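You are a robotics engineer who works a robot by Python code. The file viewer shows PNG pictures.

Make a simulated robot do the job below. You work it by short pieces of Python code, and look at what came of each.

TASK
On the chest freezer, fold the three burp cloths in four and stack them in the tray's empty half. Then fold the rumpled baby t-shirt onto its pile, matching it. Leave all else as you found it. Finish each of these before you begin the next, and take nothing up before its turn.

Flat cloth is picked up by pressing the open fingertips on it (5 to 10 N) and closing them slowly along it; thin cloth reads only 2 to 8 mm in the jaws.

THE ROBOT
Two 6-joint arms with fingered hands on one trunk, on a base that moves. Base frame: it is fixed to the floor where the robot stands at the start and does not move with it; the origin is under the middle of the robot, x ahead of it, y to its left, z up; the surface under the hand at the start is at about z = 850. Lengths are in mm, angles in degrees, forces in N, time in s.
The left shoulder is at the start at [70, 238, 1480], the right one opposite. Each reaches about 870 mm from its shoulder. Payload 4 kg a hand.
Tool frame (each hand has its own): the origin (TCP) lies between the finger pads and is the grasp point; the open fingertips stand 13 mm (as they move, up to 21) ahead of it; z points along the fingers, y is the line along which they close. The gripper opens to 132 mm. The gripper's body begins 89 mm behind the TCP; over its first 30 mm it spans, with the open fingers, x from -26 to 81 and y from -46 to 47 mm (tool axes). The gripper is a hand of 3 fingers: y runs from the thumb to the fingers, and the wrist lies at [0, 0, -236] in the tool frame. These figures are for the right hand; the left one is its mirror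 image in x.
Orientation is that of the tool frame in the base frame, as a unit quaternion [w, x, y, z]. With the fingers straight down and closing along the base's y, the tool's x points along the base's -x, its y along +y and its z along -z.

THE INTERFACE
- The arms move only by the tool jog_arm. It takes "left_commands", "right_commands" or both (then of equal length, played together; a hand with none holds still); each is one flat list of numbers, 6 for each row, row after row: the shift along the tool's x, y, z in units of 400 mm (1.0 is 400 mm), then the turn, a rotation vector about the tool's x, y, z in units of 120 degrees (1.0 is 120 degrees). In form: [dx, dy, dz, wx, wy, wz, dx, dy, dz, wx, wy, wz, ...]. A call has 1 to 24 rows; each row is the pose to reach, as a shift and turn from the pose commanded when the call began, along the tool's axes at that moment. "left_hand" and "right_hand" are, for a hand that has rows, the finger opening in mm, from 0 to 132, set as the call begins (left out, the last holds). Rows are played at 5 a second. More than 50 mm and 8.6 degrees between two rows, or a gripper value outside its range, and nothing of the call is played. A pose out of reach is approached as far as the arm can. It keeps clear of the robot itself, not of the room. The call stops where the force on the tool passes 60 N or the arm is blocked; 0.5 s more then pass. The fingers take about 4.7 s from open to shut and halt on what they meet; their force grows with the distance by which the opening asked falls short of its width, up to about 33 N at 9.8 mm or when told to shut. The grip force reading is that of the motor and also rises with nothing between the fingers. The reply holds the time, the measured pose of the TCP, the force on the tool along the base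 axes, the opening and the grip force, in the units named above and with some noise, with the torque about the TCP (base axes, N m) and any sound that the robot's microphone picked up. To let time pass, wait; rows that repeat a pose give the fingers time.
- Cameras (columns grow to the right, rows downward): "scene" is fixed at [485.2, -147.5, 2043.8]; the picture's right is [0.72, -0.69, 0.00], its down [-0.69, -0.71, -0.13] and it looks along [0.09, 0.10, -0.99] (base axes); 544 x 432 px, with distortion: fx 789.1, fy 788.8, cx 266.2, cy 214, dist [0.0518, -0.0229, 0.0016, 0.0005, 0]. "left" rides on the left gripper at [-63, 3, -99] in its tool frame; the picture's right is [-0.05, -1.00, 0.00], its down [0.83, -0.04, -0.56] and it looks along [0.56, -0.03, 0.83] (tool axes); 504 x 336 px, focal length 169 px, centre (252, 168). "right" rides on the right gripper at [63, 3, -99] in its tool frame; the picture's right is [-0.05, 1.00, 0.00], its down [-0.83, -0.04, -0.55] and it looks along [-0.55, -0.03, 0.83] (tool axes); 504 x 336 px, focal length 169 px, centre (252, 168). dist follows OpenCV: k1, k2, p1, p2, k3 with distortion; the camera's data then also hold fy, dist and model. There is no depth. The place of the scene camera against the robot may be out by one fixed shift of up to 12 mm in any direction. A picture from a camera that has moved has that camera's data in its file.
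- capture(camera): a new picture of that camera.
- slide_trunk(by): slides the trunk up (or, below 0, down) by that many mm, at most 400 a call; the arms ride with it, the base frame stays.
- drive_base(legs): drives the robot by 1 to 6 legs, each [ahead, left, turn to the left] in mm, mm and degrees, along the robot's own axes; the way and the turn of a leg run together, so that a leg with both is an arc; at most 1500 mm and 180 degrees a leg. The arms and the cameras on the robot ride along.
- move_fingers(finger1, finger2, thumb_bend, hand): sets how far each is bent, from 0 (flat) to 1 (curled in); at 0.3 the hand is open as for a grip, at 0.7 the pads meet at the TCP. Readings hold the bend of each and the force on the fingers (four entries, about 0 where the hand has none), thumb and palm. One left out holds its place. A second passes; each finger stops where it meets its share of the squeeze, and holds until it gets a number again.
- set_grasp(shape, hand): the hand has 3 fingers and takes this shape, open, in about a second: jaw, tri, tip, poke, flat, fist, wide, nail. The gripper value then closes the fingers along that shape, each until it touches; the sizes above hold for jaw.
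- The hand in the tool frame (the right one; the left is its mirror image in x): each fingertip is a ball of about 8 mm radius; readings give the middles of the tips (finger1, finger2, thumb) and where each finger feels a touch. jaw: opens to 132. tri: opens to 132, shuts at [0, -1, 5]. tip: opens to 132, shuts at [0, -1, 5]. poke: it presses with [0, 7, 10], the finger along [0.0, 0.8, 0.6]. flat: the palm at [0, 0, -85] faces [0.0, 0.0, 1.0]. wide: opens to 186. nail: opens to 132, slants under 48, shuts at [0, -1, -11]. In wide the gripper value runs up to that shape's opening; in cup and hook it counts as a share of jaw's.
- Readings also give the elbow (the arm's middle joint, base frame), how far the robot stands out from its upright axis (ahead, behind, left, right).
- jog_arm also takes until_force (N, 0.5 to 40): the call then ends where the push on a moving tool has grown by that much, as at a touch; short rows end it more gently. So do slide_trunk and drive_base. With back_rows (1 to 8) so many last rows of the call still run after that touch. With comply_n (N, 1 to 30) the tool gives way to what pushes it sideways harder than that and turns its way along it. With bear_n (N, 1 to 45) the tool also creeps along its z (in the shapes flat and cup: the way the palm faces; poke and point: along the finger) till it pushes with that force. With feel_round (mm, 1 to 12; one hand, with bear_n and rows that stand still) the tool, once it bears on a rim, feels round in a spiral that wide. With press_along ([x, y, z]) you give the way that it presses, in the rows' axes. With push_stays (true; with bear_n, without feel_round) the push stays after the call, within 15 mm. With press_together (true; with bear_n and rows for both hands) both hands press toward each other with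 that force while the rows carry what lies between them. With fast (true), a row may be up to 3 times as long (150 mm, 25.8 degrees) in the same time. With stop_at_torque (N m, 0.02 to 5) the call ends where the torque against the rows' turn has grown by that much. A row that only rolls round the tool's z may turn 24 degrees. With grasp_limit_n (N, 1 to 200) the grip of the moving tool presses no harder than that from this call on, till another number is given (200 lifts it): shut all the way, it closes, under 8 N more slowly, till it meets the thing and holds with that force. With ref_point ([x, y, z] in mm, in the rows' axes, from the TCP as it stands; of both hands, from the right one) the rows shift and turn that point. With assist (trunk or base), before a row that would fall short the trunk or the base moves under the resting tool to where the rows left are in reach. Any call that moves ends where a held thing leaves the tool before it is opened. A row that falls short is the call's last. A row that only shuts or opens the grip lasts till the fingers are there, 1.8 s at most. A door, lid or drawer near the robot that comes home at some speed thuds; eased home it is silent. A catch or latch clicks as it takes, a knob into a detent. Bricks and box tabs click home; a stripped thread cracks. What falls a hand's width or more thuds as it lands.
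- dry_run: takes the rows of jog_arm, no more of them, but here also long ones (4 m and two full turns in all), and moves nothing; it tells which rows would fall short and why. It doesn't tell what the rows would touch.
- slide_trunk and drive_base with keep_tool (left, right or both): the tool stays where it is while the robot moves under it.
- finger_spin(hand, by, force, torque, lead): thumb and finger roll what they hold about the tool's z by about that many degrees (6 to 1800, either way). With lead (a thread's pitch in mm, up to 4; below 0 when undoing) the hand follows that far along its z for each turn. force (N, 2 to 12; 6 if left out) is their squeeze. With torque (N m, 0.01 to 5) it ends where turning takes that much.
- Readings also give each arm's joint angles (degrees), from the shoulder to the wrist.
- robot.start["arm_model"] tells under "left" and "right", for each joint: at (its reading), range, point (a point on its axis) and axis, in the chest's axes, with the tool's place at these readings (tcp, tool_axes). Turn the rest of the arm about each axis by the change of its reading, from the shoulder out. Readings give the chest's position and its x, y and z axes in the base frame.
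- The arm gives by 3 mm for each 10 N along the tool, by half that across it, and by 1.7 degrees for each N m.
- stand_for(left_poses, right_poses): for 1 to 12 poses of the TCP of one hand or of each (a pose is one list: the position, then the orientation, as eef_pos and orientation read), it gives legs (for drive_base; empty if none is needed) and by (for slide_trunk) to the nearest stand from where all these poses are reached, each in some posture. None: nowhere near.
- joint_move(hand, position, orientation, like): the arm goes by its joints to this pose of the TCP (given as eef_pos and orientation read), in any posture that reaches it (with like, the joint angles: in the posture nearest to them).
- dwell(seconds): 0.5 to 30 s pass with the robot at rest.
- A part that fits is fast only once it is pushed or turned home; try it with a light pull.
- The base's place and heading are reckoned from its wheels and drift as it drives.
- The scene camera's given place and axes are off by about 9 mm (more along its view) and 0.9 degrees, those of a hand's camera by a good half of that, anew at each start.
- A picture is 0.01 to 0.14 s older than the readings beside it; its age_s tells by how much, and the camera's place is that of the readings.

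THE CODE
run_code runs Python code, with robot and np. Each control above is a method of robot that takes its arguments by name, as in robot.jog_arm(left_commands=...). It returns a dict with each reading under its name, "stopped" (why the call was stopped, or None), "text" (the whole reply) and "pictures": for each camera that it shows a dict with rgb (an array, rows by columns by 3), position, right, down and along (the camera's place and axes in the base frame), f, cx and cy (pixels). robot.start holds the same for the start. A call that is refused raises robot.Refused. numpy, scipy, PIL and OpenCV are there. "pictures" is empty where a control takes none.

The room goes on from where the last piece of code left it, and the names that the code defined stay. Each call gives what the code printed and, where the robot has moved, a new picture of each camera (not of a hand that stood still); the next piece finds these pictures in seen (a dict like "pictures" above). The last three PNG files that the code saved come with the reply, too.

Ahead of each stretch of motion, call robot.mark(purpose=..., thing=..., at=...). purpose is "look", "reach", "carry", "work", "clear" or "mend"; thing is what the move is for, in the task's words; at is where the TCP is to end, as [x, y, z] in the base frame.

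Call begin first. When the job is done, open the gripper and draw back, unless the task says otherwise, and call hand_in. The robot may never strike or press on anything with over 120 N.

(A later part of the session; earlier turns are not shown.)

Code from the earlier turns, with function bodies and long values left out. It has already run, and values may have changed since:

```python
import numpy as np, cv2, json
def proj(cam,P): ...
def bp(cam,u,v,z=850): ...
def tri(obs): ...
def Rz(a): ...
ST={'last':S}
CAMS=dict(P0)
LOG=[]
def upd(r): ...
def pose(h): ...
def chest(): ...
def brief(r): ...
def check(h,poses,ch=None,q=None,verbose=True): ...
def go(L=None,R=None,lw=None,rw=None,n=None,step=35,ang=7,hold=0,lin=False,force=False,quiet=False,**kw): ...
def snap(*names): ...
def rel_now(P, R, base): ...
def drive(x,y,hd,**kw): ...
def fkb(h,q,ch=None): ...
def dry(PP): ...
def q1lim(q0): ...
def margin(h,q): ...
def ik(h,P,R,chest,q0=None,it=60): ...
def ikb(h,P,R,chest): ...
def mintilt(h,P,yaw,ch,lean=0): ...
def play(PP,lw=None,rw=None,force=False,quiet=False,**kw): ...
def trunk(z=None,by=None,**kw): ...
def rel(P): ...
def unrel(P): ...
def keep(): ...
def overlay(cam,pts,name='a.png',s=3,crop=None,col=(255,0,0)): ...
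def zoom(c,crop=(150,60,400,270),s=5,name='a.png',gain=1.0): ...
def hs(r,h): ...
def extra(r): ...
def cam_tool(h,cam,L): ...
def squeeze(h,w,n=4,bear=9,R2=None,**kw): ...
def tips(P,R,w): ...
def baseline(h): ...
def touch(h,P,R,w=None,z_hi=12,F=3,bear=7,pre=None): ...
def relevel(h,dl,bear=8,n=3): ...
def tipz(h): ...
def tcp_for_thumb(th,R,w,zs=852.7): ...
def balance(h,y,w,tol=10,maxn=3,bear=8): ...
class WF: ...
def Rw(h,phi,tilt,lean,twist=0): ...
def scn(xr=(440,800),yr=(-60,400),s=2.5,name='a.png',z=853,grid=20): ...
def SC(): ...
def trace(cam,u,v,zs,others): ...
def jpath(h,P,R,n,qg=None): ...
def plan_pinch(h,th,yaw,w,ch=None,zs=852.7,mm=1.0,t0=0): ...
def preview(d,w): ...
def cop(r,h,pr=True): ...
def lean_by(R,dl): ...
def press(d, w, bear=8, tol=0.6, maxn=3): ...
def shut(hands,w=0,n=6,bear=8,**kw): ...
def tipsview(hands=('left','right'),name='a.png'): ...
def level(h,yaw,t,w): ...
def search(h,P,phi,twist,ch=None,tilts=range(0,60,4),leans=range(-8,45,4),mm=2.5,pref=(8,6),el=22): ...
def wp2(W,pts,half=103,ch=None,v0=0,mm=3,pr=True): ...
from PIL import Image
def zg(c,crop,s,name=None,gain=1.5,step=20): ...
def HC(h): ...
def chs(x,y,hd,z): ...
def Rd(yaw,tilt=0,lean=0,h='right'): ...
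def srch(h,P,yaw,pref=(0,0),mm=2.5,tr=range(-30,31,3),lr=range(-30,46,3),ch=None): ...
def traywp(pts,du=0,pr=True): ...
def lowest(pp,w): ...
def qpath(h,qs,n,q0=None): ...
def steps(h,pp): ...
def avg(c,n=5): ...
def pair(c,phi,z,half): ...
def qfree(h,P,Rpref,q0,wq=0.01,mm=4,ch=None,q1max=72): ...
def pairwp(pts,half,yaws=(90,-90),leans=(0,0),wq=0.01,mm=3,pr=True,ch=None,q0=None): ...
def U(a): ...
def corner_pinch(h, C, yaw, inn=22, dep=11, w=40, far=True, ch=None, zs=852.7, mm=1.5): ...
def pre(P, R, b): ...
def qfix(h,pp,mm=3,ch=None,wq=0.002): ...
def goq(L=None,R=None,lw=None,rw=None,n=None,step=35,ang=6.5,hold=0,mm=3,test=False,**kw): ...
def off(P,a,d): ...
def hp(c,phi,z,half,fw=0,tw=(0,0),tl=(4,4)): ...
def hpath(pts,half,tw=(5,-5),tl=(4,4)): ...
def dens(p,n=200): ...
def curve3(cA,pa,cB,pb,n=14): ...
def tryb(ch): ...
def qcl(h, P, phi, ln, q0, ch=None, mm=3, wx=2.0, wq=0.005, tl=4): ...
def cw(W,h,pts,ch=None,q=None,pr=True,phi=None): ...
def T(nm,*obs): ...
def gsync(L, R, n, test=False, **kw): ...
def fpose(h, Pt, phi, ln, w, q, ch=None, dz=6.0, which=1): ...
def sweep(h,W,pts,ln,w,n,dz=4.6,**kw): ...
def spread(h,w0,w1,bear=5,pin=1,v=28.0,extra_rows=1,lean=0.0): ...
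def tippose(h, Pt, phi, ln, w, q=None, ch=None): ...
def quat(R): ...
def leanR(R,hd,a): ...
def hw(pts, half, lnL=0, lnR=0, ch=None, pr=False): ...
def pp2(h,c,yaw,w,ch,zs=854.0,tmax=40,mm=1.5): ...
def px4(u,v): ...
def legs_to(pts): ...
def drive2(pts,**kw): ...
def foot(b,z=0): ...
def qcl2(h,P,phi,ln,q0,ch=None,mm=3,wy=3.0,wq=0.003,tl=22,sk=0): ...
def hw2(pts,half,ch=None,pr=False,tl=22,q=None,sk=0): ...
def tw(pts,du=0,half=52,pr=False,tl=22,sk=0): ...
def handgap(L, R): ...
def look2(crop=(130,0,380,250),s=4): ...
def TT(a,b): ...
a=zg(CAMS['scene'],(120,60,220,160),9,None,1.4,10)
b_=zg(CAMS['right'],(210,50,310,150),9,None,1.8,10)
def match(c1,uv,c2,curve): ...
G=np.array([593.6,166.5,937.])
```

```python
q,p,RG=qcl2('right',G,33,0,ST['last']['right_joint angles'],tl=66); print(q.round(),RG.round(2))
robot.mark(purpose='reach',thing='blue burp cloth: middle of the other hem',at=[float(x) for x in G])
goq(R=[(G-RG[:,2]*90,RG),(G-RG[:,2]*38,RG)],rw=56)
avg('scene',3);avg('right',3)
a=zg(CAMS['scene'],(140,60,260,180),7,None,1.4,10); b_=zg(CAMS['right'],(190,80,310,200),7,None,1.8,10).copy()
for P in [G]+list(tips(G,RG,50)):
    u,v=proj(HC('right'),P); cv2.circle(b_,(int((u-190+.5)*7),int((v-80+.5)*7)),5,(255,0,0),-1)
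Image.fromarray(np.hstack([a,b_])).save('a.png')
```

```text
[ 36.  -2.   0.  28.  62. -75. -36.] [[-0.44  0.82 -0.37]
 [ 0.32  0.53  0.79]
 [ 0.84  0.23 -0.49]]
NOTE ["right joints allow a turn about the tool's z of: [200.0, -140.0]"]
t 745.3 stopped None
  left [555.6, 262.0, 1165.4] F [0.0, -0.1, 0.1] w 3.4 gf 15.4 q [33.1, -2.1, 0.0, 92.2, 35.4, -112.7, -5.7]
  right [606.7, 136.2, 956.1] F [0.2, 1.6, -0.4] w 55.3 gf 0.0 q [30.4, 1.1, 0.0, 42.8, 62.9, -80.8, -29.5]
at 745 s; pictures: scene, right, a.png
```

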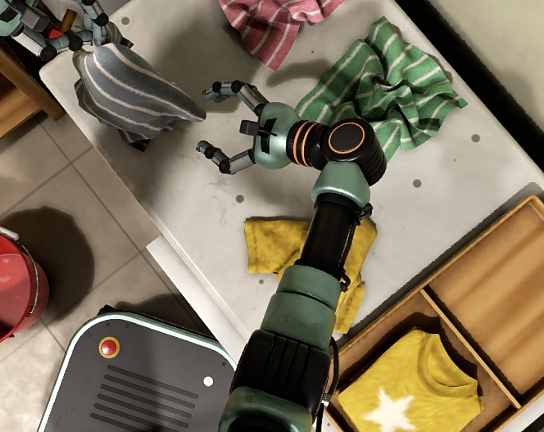

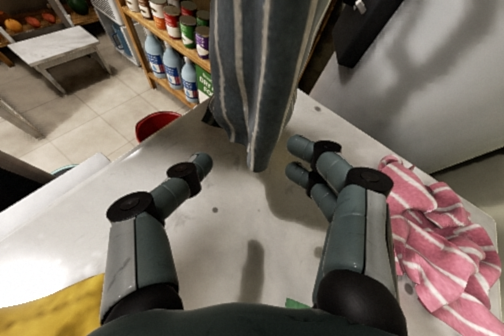

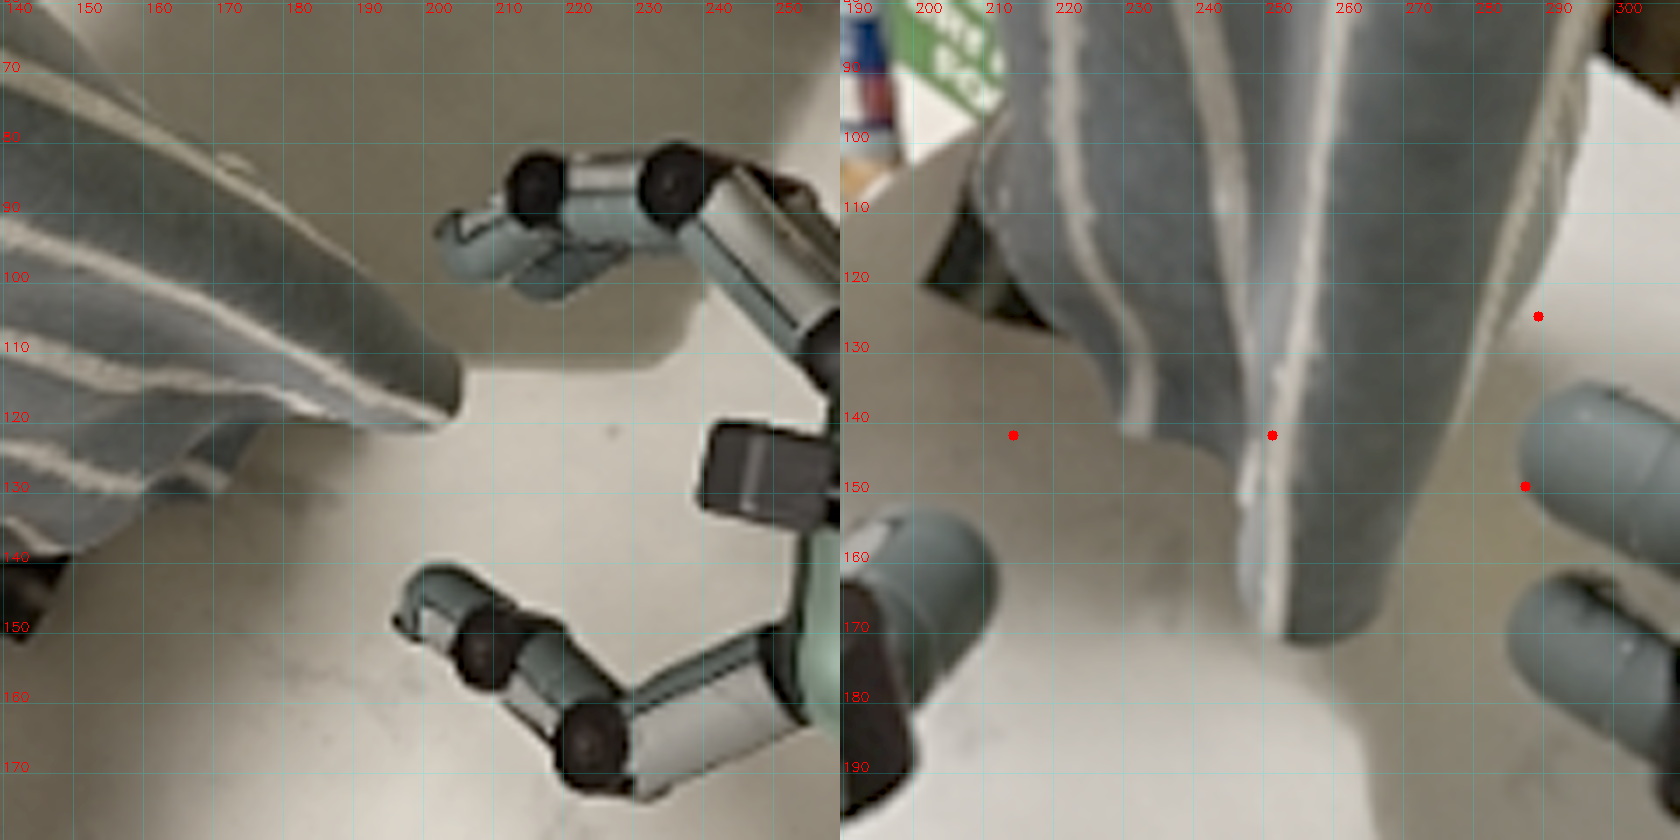

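```python
prev=[l for l in LOG if l[0]=='right' and abs(l[1]['position'][2]-CAMS['right']['position'][2])>30][-1][1]; prev=dict(prev); prev['cx']=prev['cx']-2
for o in ([(SC(),202,120.5),(HC('right'),251.5,171)],[(prev,262.5,139.5),(HC('right'),251.5,171)],[(SC(),205,115),(HC('right'),259,171.5)]):
    p,e=tri(o); print(p.round(1),np.round(e,1),(RG.T@(p-G)).round(1))
for T_ in tips(*pose('right'),55.3): print(proj(SC(),T_).round(1),proj(HC('right'),T_).round(1))
```

```text
[605.7 146.4 925.5] [2.4 2.4] [-21.4  -3.4 -14.6]
[605.  154.1 911.4] [1.8 1.8] [-30.5  -3.1  -1.4]
[612.5 146.4 933.8] [1.2 1.2] [-17.4   4.1 -21.3]
[203.6  90.8] [303.  142.9]
[213.6  93.6] [299.3 171.7]
[198.3 142.5] [200.1 163.6]
at 745 s; pictures: none, as the robot has not moved
```

```python
G2=G+RG@np.array([0,6,7.])
q,p,RG2=qcl2('right',G2,33,0,ST['last']['right_joint angles'],tl=66); print(G2.round(),q.round(),RG2[:,2].round(2))
robot.mark(purpose='reach',thing='blue burp cloth: middle of the other hem',at=[float(x) for x in G2])
goq(R=[(G2,RG2)],n=4)
r=upd(robot.jog_arm(right_commands=[0.0]*6*9,right_hand=0.0,grasp_limit_n=15)); brief(r)
avg('scene',3);avg('right',3)
a=zg(CAMS['scene'],(140,60,260,180),7,None,1.4,10); b_=zg(CAMS['right'],(190,80,310,200),7,None,1.8,10).copy()
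Image.fromarray(np.hstack([a,b_])).save('a.png')
```

```text
[596. 175. 935.] [ 36.  -3.   0.  28.  62. -72. -37.] [-0.35  0.79 -0.51]
NOTE ["right joints allow a turn about the tool's z of: [210.0, -130.0]"]
t 747.3 stopped None
  left [555.6, 262.2, 1165.2] F [0.2, 0.1, -0.1] w 3.4 gf 14.9 q [33.1, -2.1, 0.0, 92.2, 35.4, -112.7, -5.7]
  right [597.3, 174.1, 934.5] F [0.2, 1.5, 0.1] w 55.3 gf 0.0 q [35.7, -2.8, 0.0, 30.2, 60.9, -73.4, -36.0]
t 751.9 stopped None
  left [555.7, 262.1, 1164.9] F [0.4, -0.3, -1.3] w 3.4 gf 15.3 q [33.1, -2.1, 0.0, 92.2, 35.4, -112.7, -5.8]
  right [597.4, 174.1, 934.8] F [-0.1, 2.2, 1.3] w 0.0 gf 15.2 q [35.7, -2.8, 0.0, 30.3, 60.9, -73.4, -36.0]
at 752 s; pictures: scene, right, a.png
```

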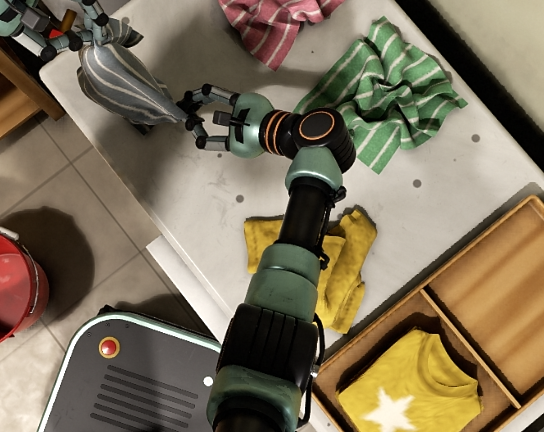

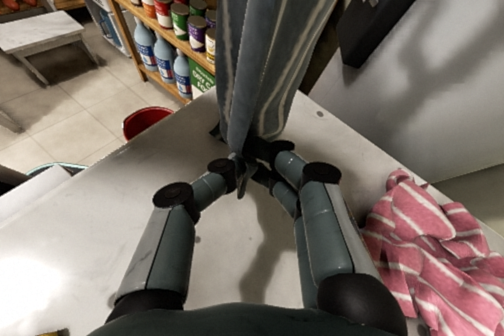

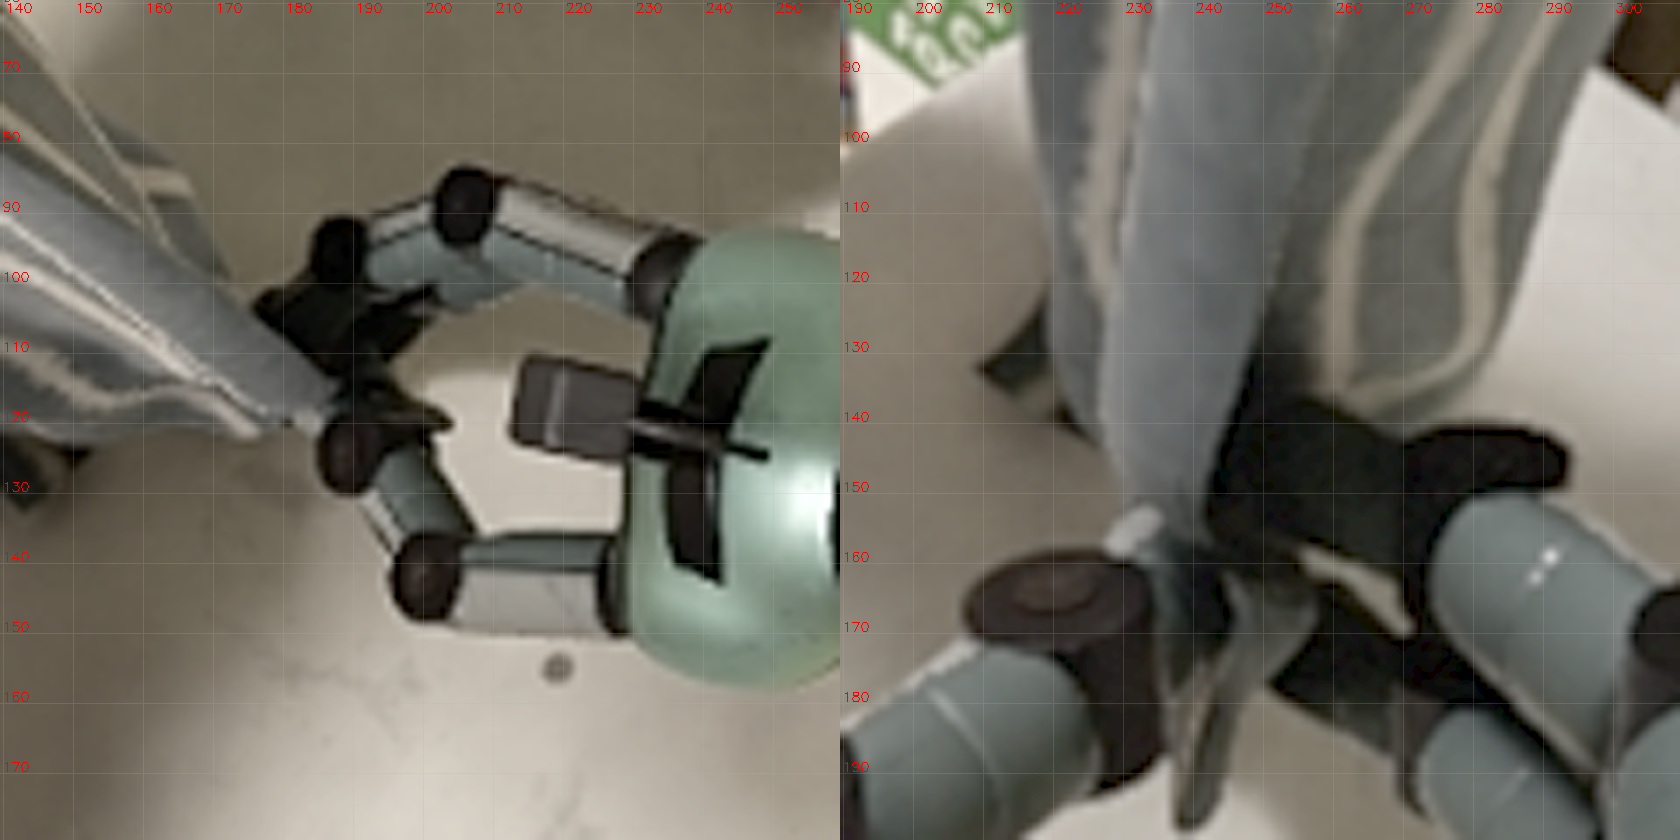

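```python
import itertools,time
t0=time.time()
for yaw in (45,60,75):
    c=np.array([580,205.]); n=U(yaw+90)[:2]; res=[]
    for (bx,by),hd,cz in itertools.product([(90,-78),(60,-78)],(20,30,40,50),(1380,1430)):
        ch=chs(bx,by,hd,cz)
        a=pp2('left',c+n*50,yaw,64,ch); 
        if a is None: continue
        b_=pp2('right',c-n*50,yaw,64,ch)
        if b_ is None: continue
        res.append((a[2]+b_[2],a[2],b_[2],bx,hd,cz))
    print(yaw,sorted(res)[:8],round(time.time()-t0))
```

```text
45 [(46, 38, 8, 60, 30, 1380), (48, 34, 14, 90, 30, 1430), (54, 36, 18, 90, 30, 1380)] 6
60 [] 9
75 [] 12
at 752 s; pictures: none, as the robot has not moved
```

```python
def arc_level(cA,phi,z,D,tlL,tlR,ln=0,n=4,lift=25):
    PA,RA=pose('left'); PB,RB=pose('right'); d0=PA-PB; c0=(PA+PB)/2; D0=np.linalg.norm(d0)
    az0=np.degrees(np.arctan2(d0[1],d0[0])); el0=np.degrees(np.arcsin(d0[2]/D0)); c1=np.r_[cA,z]
    ql=np.array(ST['last']['left_joint angles']); qr=np.array(ST['last']['right_joint angles']); L=[];R=[]
    def tp(h,R_): 
        y=R_[:,1]; ph=np.degrees(np.arctan2(y[1],y[0])); zz=Rz(-ph)@R_[:,2]; return ph,np.degrees(np.arcsin(abs(zz[1])))
    (pl,tl0),(pr_,tr0)=tp('left',RA),tp('right',RB)
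    for t in np.arange(1,n+1)/n:
        az=az0+(phi+90-az0)*t; el=el0*(1-t); Dd=D0+(D-D0)*t-4*np.sin(np.pi*t); c=c0+(c1-c0)*t+[0,0,lift*np.sin(np.pi*t)]
        d=np.r_[U(az)[:2]*np.cos(np.radians(el)),np.sin(np.radians(el))]*Dd/2
        ql,p,r_=qcl2('left',c+d,pl+(phi-pl)*t,ln*t,ql,tl=tl0+(tlL-tl0)*t); L.append((c+d,r_))
        qr,p2,r2=qcl2('right',c-d,pr_+(phi-pr_)*t,ln*t,qr,tl=tr0+(tlR-tr0)*t); R.append((c-d,r2))
        print(p.round(),ql.round().astype(int).tolist(),(Rz(-phi)@r_[:,2]).round(2),'|',p2.round(),qr.round().astype(int).tolist(),(Rz(-phi)@r2[:,2]).round(2))
    return L,R
ch=chest()
L,R=arc_level((640,215),4,1060,250,10,-8,ln=5)
PP=gsync(L,R,16,test=True)
```

```text
[ 565.  291. 1165.] [39, 1, 0, 81, 38, -112, -8] [ 0.27 -0.49 -0.83] | [619. 143. 975.] [30, -4, 0, 58, 38, -85, 0] [-0.24  0.63 -0.74]
[ 582.  316. 1148.] [46, -2, 0, 70, 25, -112, -12] [ 0.18 -0.37 -0.91] | [ 634.  117. 1012.] [27, -9, 0, 76, 16, -95, 14] [-0.07  0.42 -0.9 ]
[ 605.  333. 1111.] [54, -5, 0, 50, 13, -105, -16] [ 0.07 -0.26 -0.96] | [ 643.   99. 1039.] [33, -11, 0, 73, 7, -105, 24] [-0.11  0.24 -0.96]
[ 631.  340. 1060.] [59, -6, 0, 32, 8, -89, -18] [ 0.09 -0.17 -0.98] | [ 649.   91. 1060.] [45, -14, 0, 57, -5, -112, 32] [-0.19 -0.03 -0.98]
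dist [249, 247, 247, 246, 247, 247, 246, 246, 246, 247, 247, 247, 248, 249, 250, 250] (np.float64(16.9), np.float64(4.5)) (np.float64(16.4), np.float64(6.1)) low 1046 922
at 752 s; pictures: none, as the robot has not moved
```

```python
L,R=arc_level((625,222),20,1070,250,10,-8,ln=5)
robot.mark(purpose='work',thing='blue burp cloth: first fold',at=[float(x) for x in R[-1][0]])
r=gsync(L,R,16)
trunk(1405)
look2((110,0,400,290),3)
```

```text
[ 557.  291. 1168.] [37, 2, 0, 86, 39, -112, -3] [ 0.15 -0.55 -0.82] | [621. 147. 978.] [33, -4, 0, 53, 39, -86, -3] [-0.1   0.66 -0.74]
[ 561.  315. 1153.] [38, 0, 0, 83, 29, -112, -3] [ 0.16 -0.43 -0.89] | [ 640.  125. 1017.] [31, -8, 0, 69, 18, -96, 7] [-0.01  0.43 -0.9 ]
[ 570.  331. 1118.] [44, -4, 0, 70, 14, -112, -3] [ 0.05 -0.26 -0.96] | [ 656.  111. 1047.] [37, -12, 0, 68, 4, -104, 12] [-0.03  0.23 -0.97]
[ 582.  339. 1070.] [42, -6, 0, 64, 6, -102, -3] [ 0.09 -0.17 -0.98] | [ 668.  105. 1070.] [49, -15, 0, 50, -9, -109, 17] [-0.14 -0.03 -0.99]
dist [249, 248, 247, 247, 247, 247, 246, 246, 246, 247, 247, 247, 248, 249, 250, 250] (np.float64(15.7), np.float64(5.8)) (np.float64(15.1), np.float64(5.3)) low 1056 922
NOTE ["left joints allow a turn about the tool's z of: [170.0, -170.0]", "right joints allow a turn about the tool's z of: [150.0, -190.0]"]
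t 756.8 stopped None
  left [582.4, 339.7, 1071.1] F [0.1, 0.1, 0.3] w 3.4 gf 15.0 q [41.5, -5.6, 0.0, 66.6, 6.1, -103.3, -2.4]
  right [667.5, 105.1, 1069.3] F [0.0, 0.6, -0.5] w 0.0 gf 14.8 q [48.2, -15.3, 0.0, 52.6, -9.7, -109.4, 16.6]
chest [91.4, -79.7, 1405.7] None
at 759 s; pictures: scene, right, left, a.png
```

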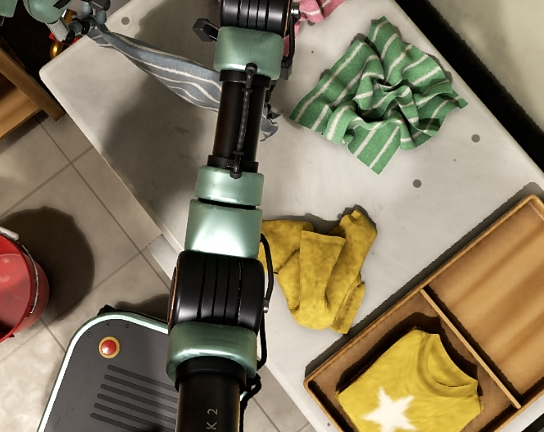

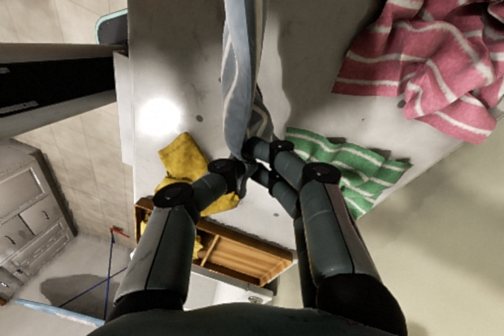

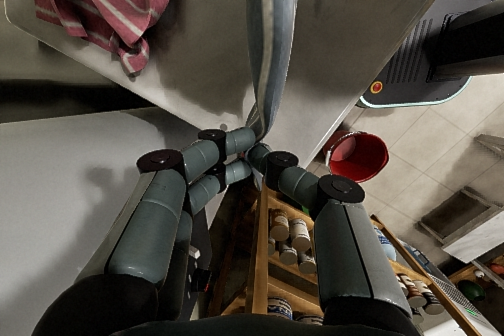

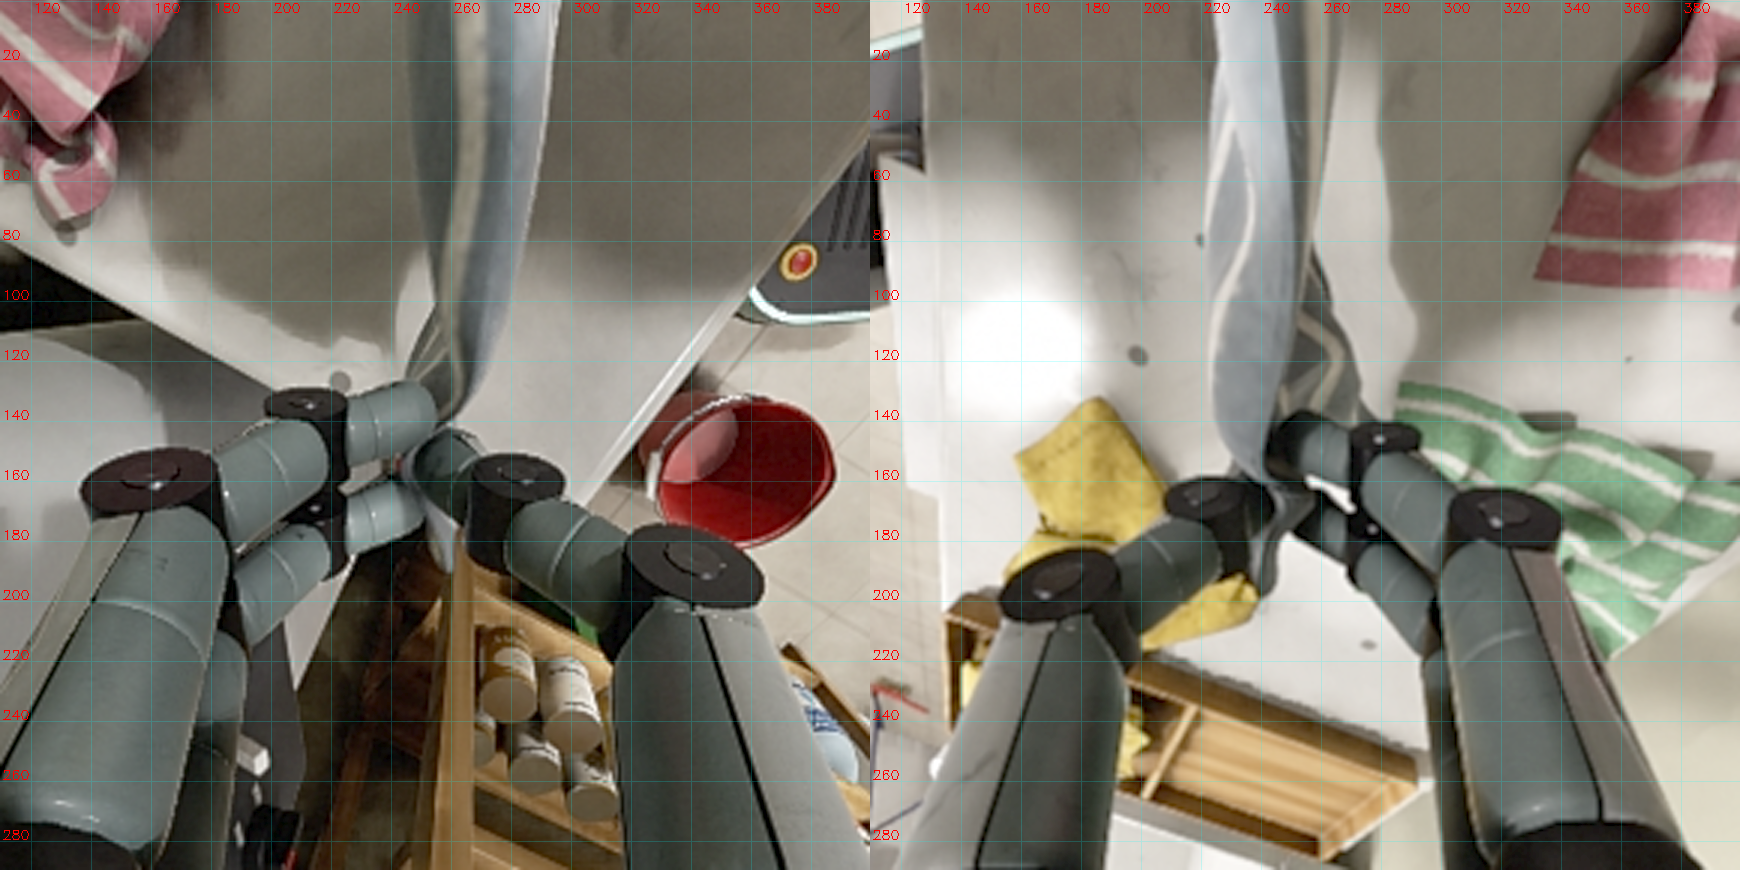

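```python
def ab(pts,D,pr=True,ch=None):
    # pts: (A_xy, phi, z, lean, tiltL, tiltR[, dzR])
    ql=np.array(ST['last']['left_joint angles']); qr=np.array(ST['last']['right_joint angles']); L=[];R=[]
    for pt in pts:
        A,phi,z,ln,tl,tr=pt[:6]; A=np.r_[A,z]; B_=A-np.r_[U(phi+90)[:2],0]*D
        if len(pt)>6: B_[2]+=pt[6]
        ql,p,r_=qcl2('left',A,phi,ln,ql,ch,tl=tl); qr,p2,r2=qcl2('right',B_,phi,ln,qr,ch,tl=tr); L.append((A,r_)); R.append((B_,r2))
        if pr: print(p.round(),ql.round().astype(int).tolist(),(Rz(-phi)@r_[:,2]).round(2),'|',p2.round(),qr.round().astype(int).tolist(),(Rz(-phi)@r2[:,2]).round(2))
    return L,R
pts=[((628,347),17,1003,12,10,-8),((618,345),16.5,986,12,10,-8),((590,339),14.5,970,12,10,-8),((560,334),12.5,943,12,10,-5),((528,328),10.5,910,10,10,0),((500,323),8.5,884,8,10,0)]
L,R=ab(pts,253)
PP=gsync(L,R,20,test=True)
```

```text
[ 628.  347. 1003.] [46, -6, 0, 53, 7, -89, -7] [ 0.21 -0.17 -0.96] | [ 702.  105. 1003.] [48, -14, 0, 50, -13, -99, 19] [ 0.01 -0.06 -1.  ]
[618. 345. 986.] [43, -6, 0, 55, 7, -88, -8] [ 0.2  -0.17 -0.96] | [690. 102. 986.] [47, -14, 0, 49, -12, -99, 20] [-0.03 -0.05 -1.  ]
[590. 339. 970.] [37, -5, 0, 63, 8, -91, -10] [ 0.2  -0.17 -0.96] | [653.  94. 970.] [43, -13, 0, 52, -6, -104, 22] [-0.16  0.01 -0.99]
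[560. 334. 943.] [30, -4, 0, 69, 9, -90, -13] [ 0.2  -0.17 -0.96] | [615.  87. 943.] [32, -10, 0, 65, 7, -104, 23] [-0.2   0.21 -0.96]
[528. 328. 910.] [26, -3, 0, 71, 9, -90, -16] [ 0.17 -0.17 -0.97] | [574.  79. 910.] [23, -8, 0, 71, 17, -102, 26] [-0.26  0.34 -0.91]
[500. 323. 884.] [22, -2, 0, 72, 10, -90, -18] [ 0.14 -0.17 -0.98] | [538.  73. 884.] [7, -7, 0, 87, 25, -89, 22] [-0.11  0.52 -0.85]
dist [250, 252, 252, 253, 253, 253, 253, 253, 253, 253, 253, 253, 253, 253, 253, 253, 253, 253, 253, 253] (np.float64(14.1), np.float64(1.7)) (np.float64(16.3), np.float64(4.5)) low 870 864
at 759 s; pictures: none, as the robot has not moved
```

```python
robot.mark(purpose='work',thing='blue burp cloth: lay the first fold',at=[float(x) for x in R[-1][0]])
r=gsync(L,R,20)
avg('scene',4);avg('left',3);avg('right',3)
scn((420,800),(-20,400),2.5,'a.png')
```

```text
dist [250, 252, 252, 253, 253, 253, 253, 253, 253, 253, 253, 253, 253, 253, 253, 253, 253, 253, 253, 253] (np.float64(14.1), np.float64(1.7)) (np.float64(16.3), np.float64(4.5)) low 870 864
NOTE ["left joints allow a turn about the tool's z of: [150.0, -190.0]", "right joints allow a turn about the tool's z of: [150.0, -190.0]"]
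t 763.4 stopped None
  left [500.4, 322.3, 883.0] F [0.4, -0.7, 0.5] w 3.4 gf 14.9 q [21.5, -2.3, 0.0, 73.2, 9.8, -90.2, -18.4]
  right [537.5, 72.6, 883.5] F [0.2, 1.7, -0.6] w 0.0 gf 14.9 q [6.7, -7.1, 0.0, 87.2, 24.6, -89.3, 21.9]
at 763 s; pictures: scene, right, left, a.png
```

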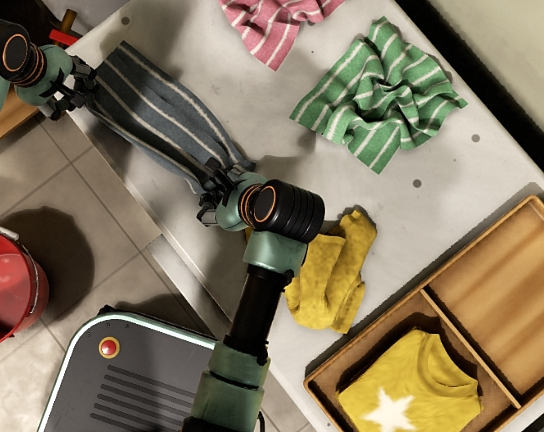

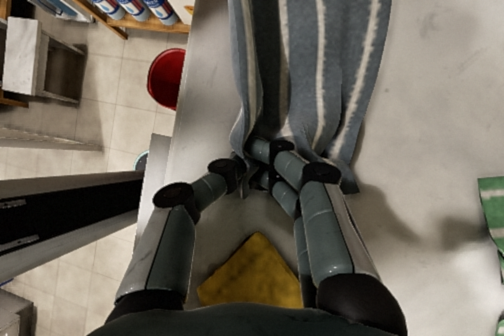

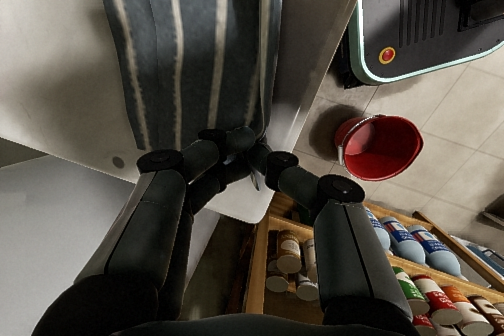

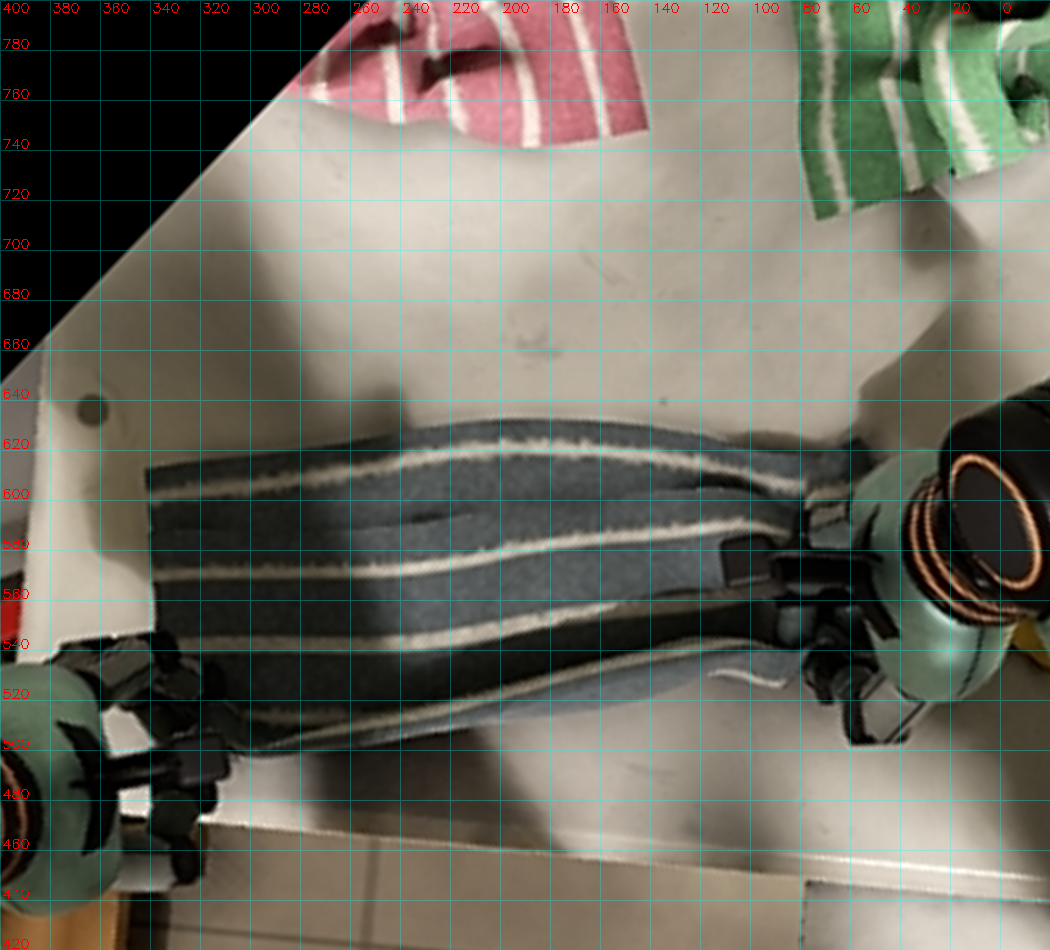

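```python
avg('left',6);avg('right',6);avg('scene',6)
a=zg(CAMS['left'],(90,0,310,220),4,None,2.0); b_=zg(CAMS['right'],(200,0,420,220),4,None,1.8)
c_=zg(CAMS['scene'],(70,30,290,230),6,None,1.8)
Image.fromarray(np.hstack([a,b_])).save('a.png'); Image.fromarray(c_).save('b.png')
```

```text
at 763 s; pictures: a.png, b.png
```

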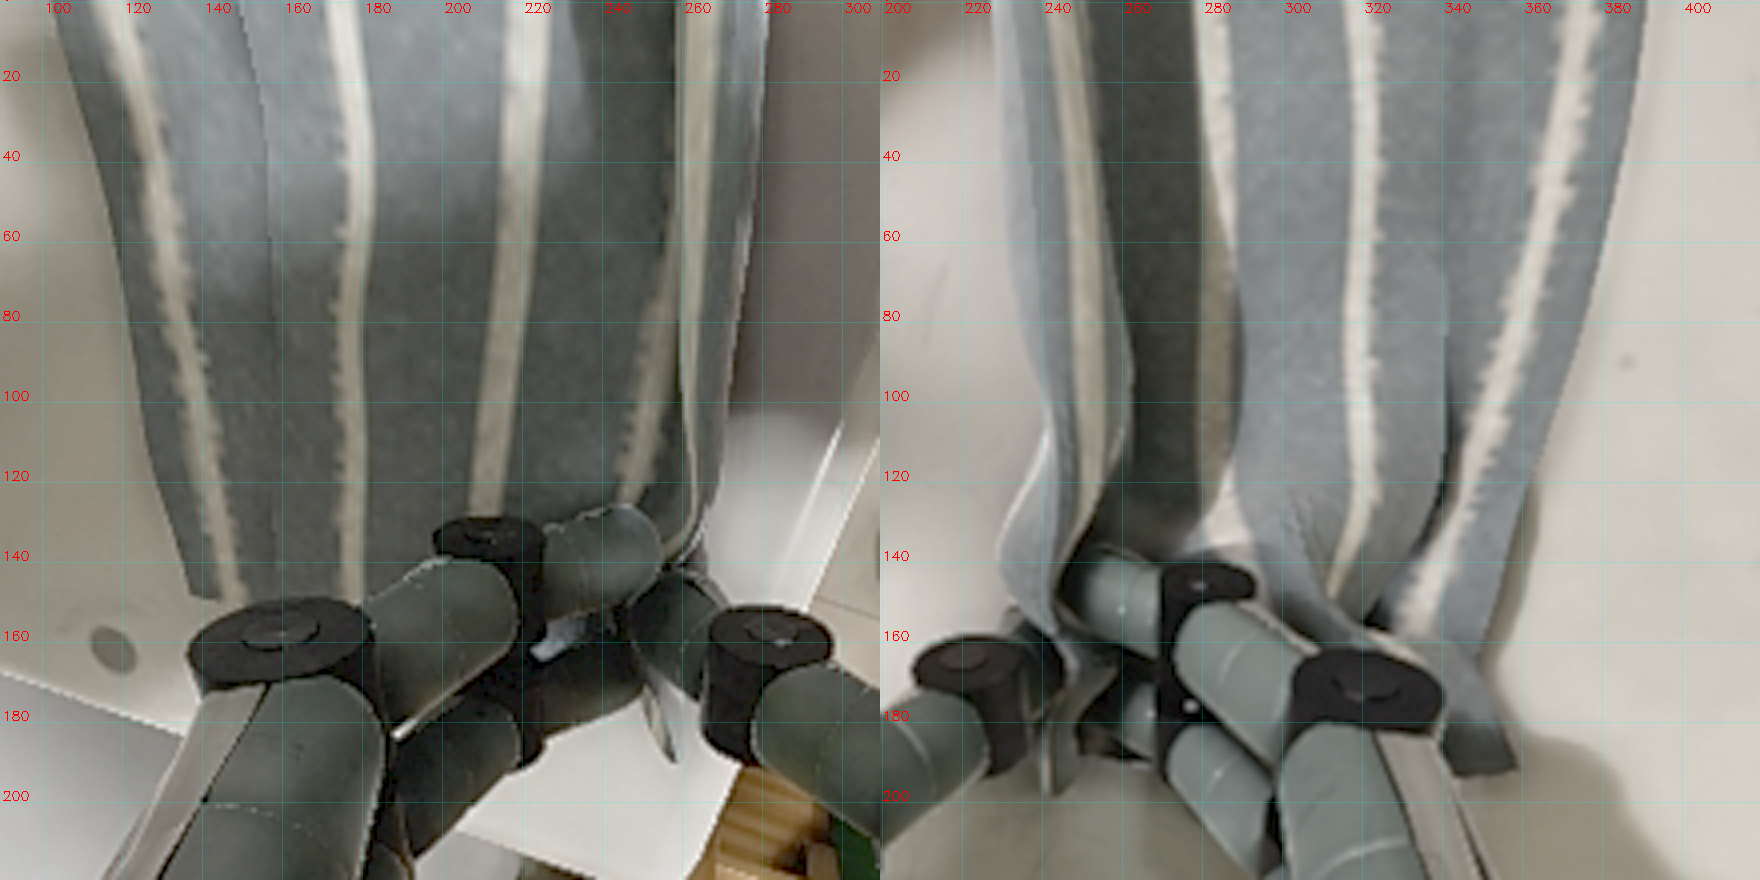

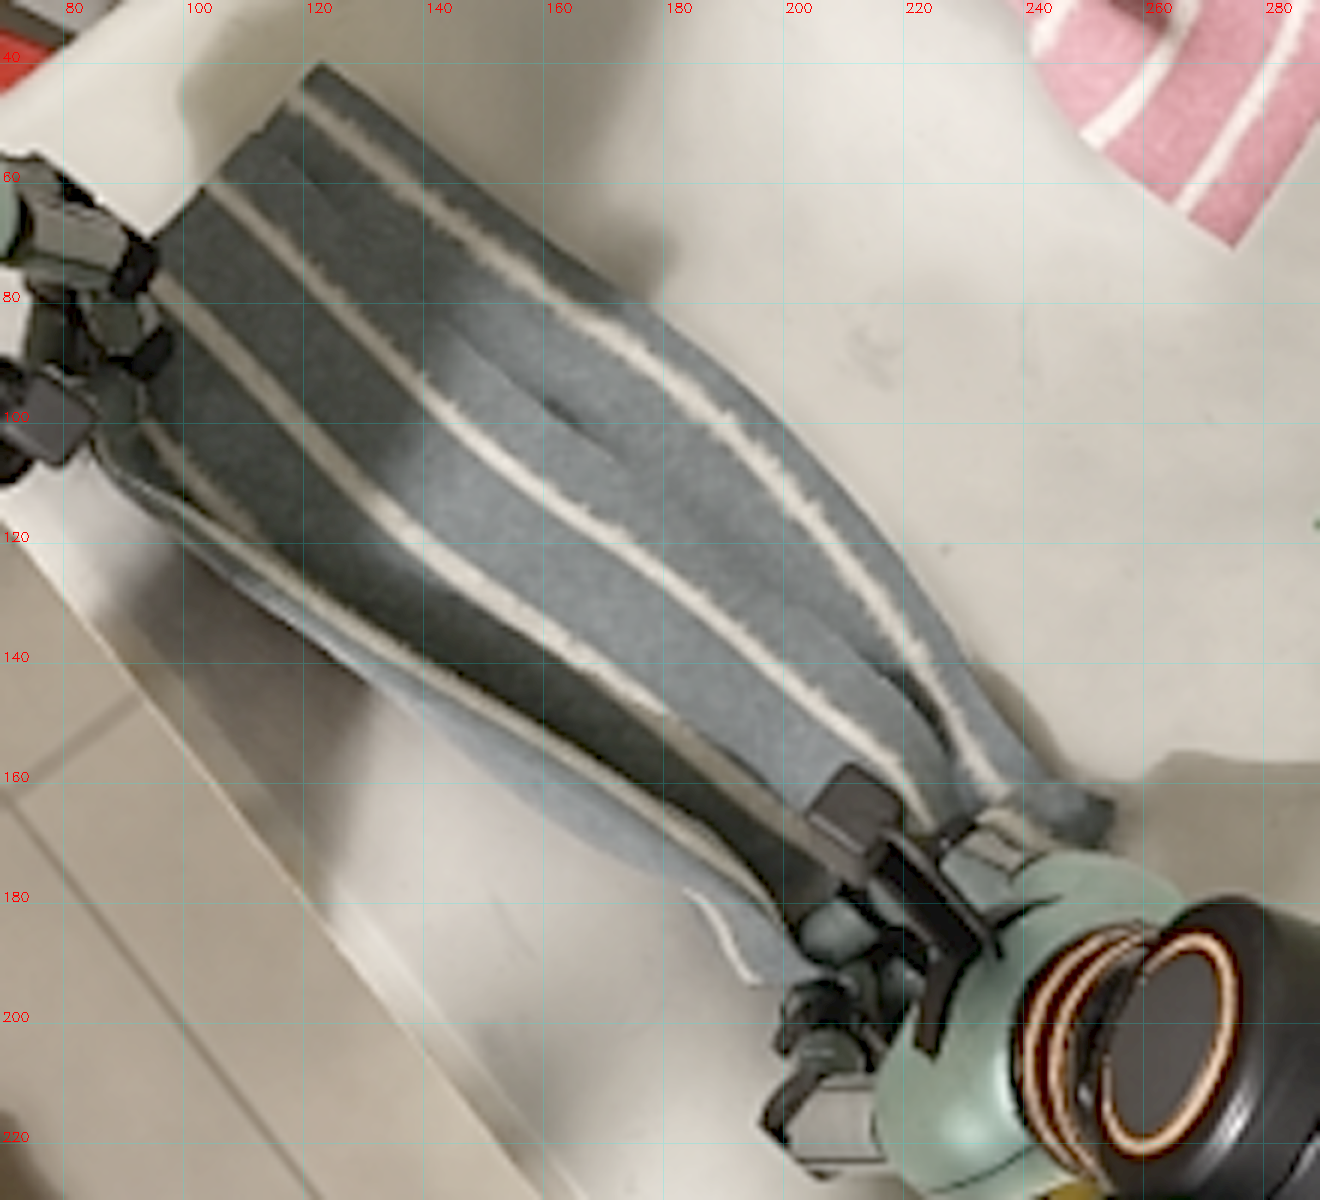

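```python
L,R=ab([((487,322),4.0,870,8,10,10)],254)
robot.mark(purpose='work',thing='blue burp cloth: lay the first fold',at=[float(x) for x in R[-1][0]])
r=gsync(L,R,5); print(pose('left')[0],pose('right')[0])
avg('scene',4); zg(CAMS['scene'],(60,30,280,250),5,'a.png',1.8)
```

```text
[487. 322. 870.] [21, -1, 0, 72, 11, -89, -23] [ 0.14 -0.17 -0.98] | [505.  68. 870.] [0, -7, 0, 91, 29, -84, 24] [-0.13  0.58 -0.81]
dist [253, 253, 253, 254, 254] (np.float64(4.6), np.float64(1.1)) (np.float64(8.8), np.float64(1.7)) low 856 849
NOTE ["left joints allow a turn about the tool's z of: [140.0, -190.0]", "right joints allow a turn about the tool's z of: [140.0, -190.0]"]
t 764.8 stopped None
  left [486.5, 322.0, 870.2] F [0.2, -1.0, 1.4] w 3.4 gf 14.9 q [20.2, -1.3, 0.0, 72.7, 11.1, -89.5, -23.4]
  right [507.1, 69.4, 874.4] F [2.2, 1.9, 9.7] w 0.0 gf 15.1 q [-0.8, -7.5, 0.0, 92.2, 28.2, -83.9, 24.1]
[486.5 322.  870.2] [507.1  69.4 874.4]
at 765 s; pictures: scene, right, left, a.png
```

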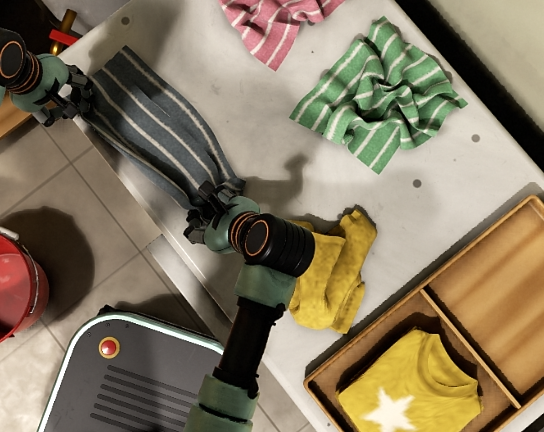

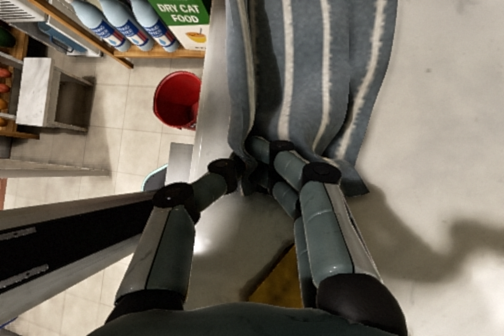

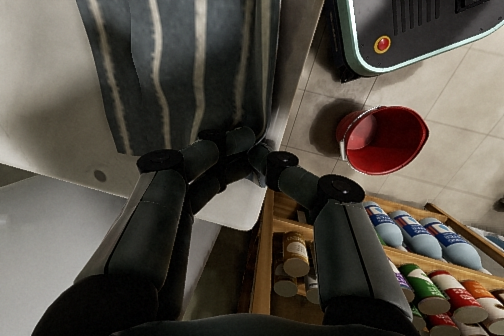

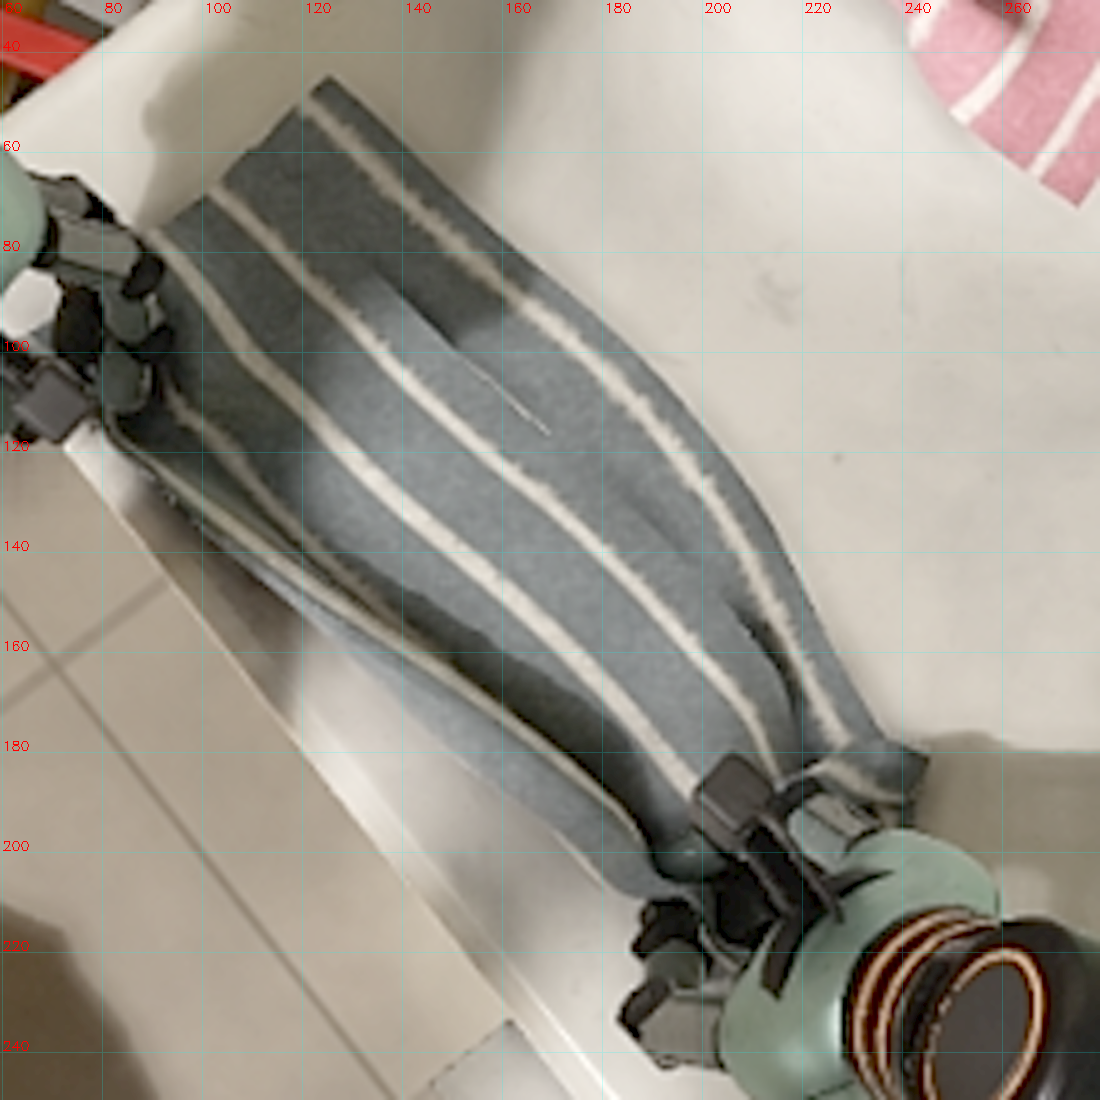

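```python
for bx,hd,cz in [(88,27,1405),(88,36,1405),(50,33,1405),(50,33,1365),(50,40,1365),(20,33,1365)]:
    ch=chs(bx,-80,hd,cz); print(bx,hd,cz)
    L,R=ab([((622,350),16,975,5,10,-8),((560,332),16,925,5,10,-8),((497,314),16,875,5,10,-8)],253,ch=ch)
```

```text
88 27 1405
[622. 350. 975.] [52, -5, 0, 39, 7, -87, -8] [ 0.09 -0.17 -0.98] | [692. 107. 975.] [50, -15, 0, 41, -14, -96, 22] [-0.05 -0.1  -0.99]
[560. 332. 925.] [35, -5, 0, 60, 7, -91, -9] [ 0.08 -0.17 -0.98] | [630.  89. 925.] [50, -15, 0, 30, -10, -98, 23] [-0.27 -0.12 -0.96]
[497. 314. 875.] [21, -4, 0, 72, 7, -90, -10] [ 0.08 -0.17 -0.98] | [567.  71. 875.] [44, -14, 0, 28, -2, -98, 22] [-0.44 -0.04 -0.9 ]
88 36 1405
[622. 350. 975.] [56, -14, 0, 28, 3, -75, -10] [ 0.21 -0.15 -0.97] | [692. 107. 975.] [34, -9, 0, 69, -17, -102, 22] [ 0.09 -0.13 -0.99]
[560. 332. 925.] [45, -14, 0, 41, 1, -84, -11] [ 0.08 -0.18 -0.98] | [630.  89. 925.] [25, -8, 0, 75, -10, -104, 22] [-0.04 -0.05 -1.  ]
[497. 314. 875.] [32, -10, 0, 53, 7, -88, -15] [ 0.04 -0.27 -0.96] | [567.  71. 875.] [11, -7, 0, 85, 2, -98, 22] [-0.08  0.13 -0.99]
50 33 1405
[622. 350. 975.] [56, -13, 0, 28, 3, -68, -9] [ 0.31 -0.14 -0.94] | [692. 107. 975.] [44, -9, 0, 53, -15, -95, 22] [ 0.09 -0.13 -0.99]
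[560. 332. 925.] [52, -12, 0, 28, 4, -76, -9] [ 0.11 -0.17 -0.98] | [630.  89. 925.] [32, -10, 0, 64, -14, -97, 21] [ 0.02 -0.1  -0.99]
[497. 314. 875.] [35, -11, 0, 50, 2, -82, -12] [ 0.08 -0.18 -0.98] | [567.  71. 875.] [24, -8, 0, 67, -3, -99, 21] [-0.14  0.02 -0.99]
50 33 1365
[622. 350. 975.] [60, -13, 0, 28, 4, -75, -8] [ 0.26 -0.15 -0.96] | [692. 107. 975.] [45, -9, 0, 59, -16, -102, 20] [ 0.09 -0.13 -0.99]
[560. 332. 925.] [51, -12, 0, 37, 3, -85, -8] [ 0.08 -0.17 -0.98] | [630.  89. 925.] [33, -11, 0, 70, -14, -104, 20] [ 0.01 -0.09 -1.  ]
[497. 314. 875.] [35, -11, 0, 57, 4, -91, -11] [ 0.06 -0.21 -0.98] | [567.  71. 875.] [24, -8, 0, 75, -2, -106, 21] [-0.14  0.05 -0.99]
50 40 1365
[622. 350. 975.] [57, -17, 0, 28, 14, -65, -19] [ 0.42 -0.28 -0.86] | [692. 107. 975.] [39, -1, 0, 70, -10, -107, 22] [ 0.09 -0.14 -0.99]
[560. 332. 925.] [54, -16, 0, 28, 10, -75, -15] [ 0.2  -0.29 -0.94] | [630.  89. 925.] [26, -5, 0, 82, -14, -106, 22] [ 0.08 -0.14 -0.99]
[497. 314. 875.] [50, -15, 0, 28, 8, -82, -13] [ 0.01 -0.3  -0.95] | [567.  71. 875.] [14, -7, 0, 90, -12, -103, 23] [ 0.04 -0.08 -1.  ]
20 33 1365
[622. 350. 975.] [59, -14, 0, 28, 3, -66, -8] [ 0.39 -0.13 -0.91] | [692. 107. 975.] [51, -7, 0, 48, -13, -97, 21] [ 0.09 -0.13 -0.99]
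[560. 332. 925.] [56, -13, 0, 28, 3, -76, -8] [ 0.16 -0.16 -0.97] | [630.  89. 925.] [35, -10, 0, 65, -18, -99, 20] [ 0.08 -0.14 -0.99]
[497. 314. 875.] [41, -12, 0, 46, 2, -85, -10] [ 0.08 -0.18 -0.98] | [567.  71. 875.] [26, -9, 0, 71, -8, -102, 20] [-0.06 -0.03 -1.  ]
at 765 s; pictures: none, as the robot has not moved
```

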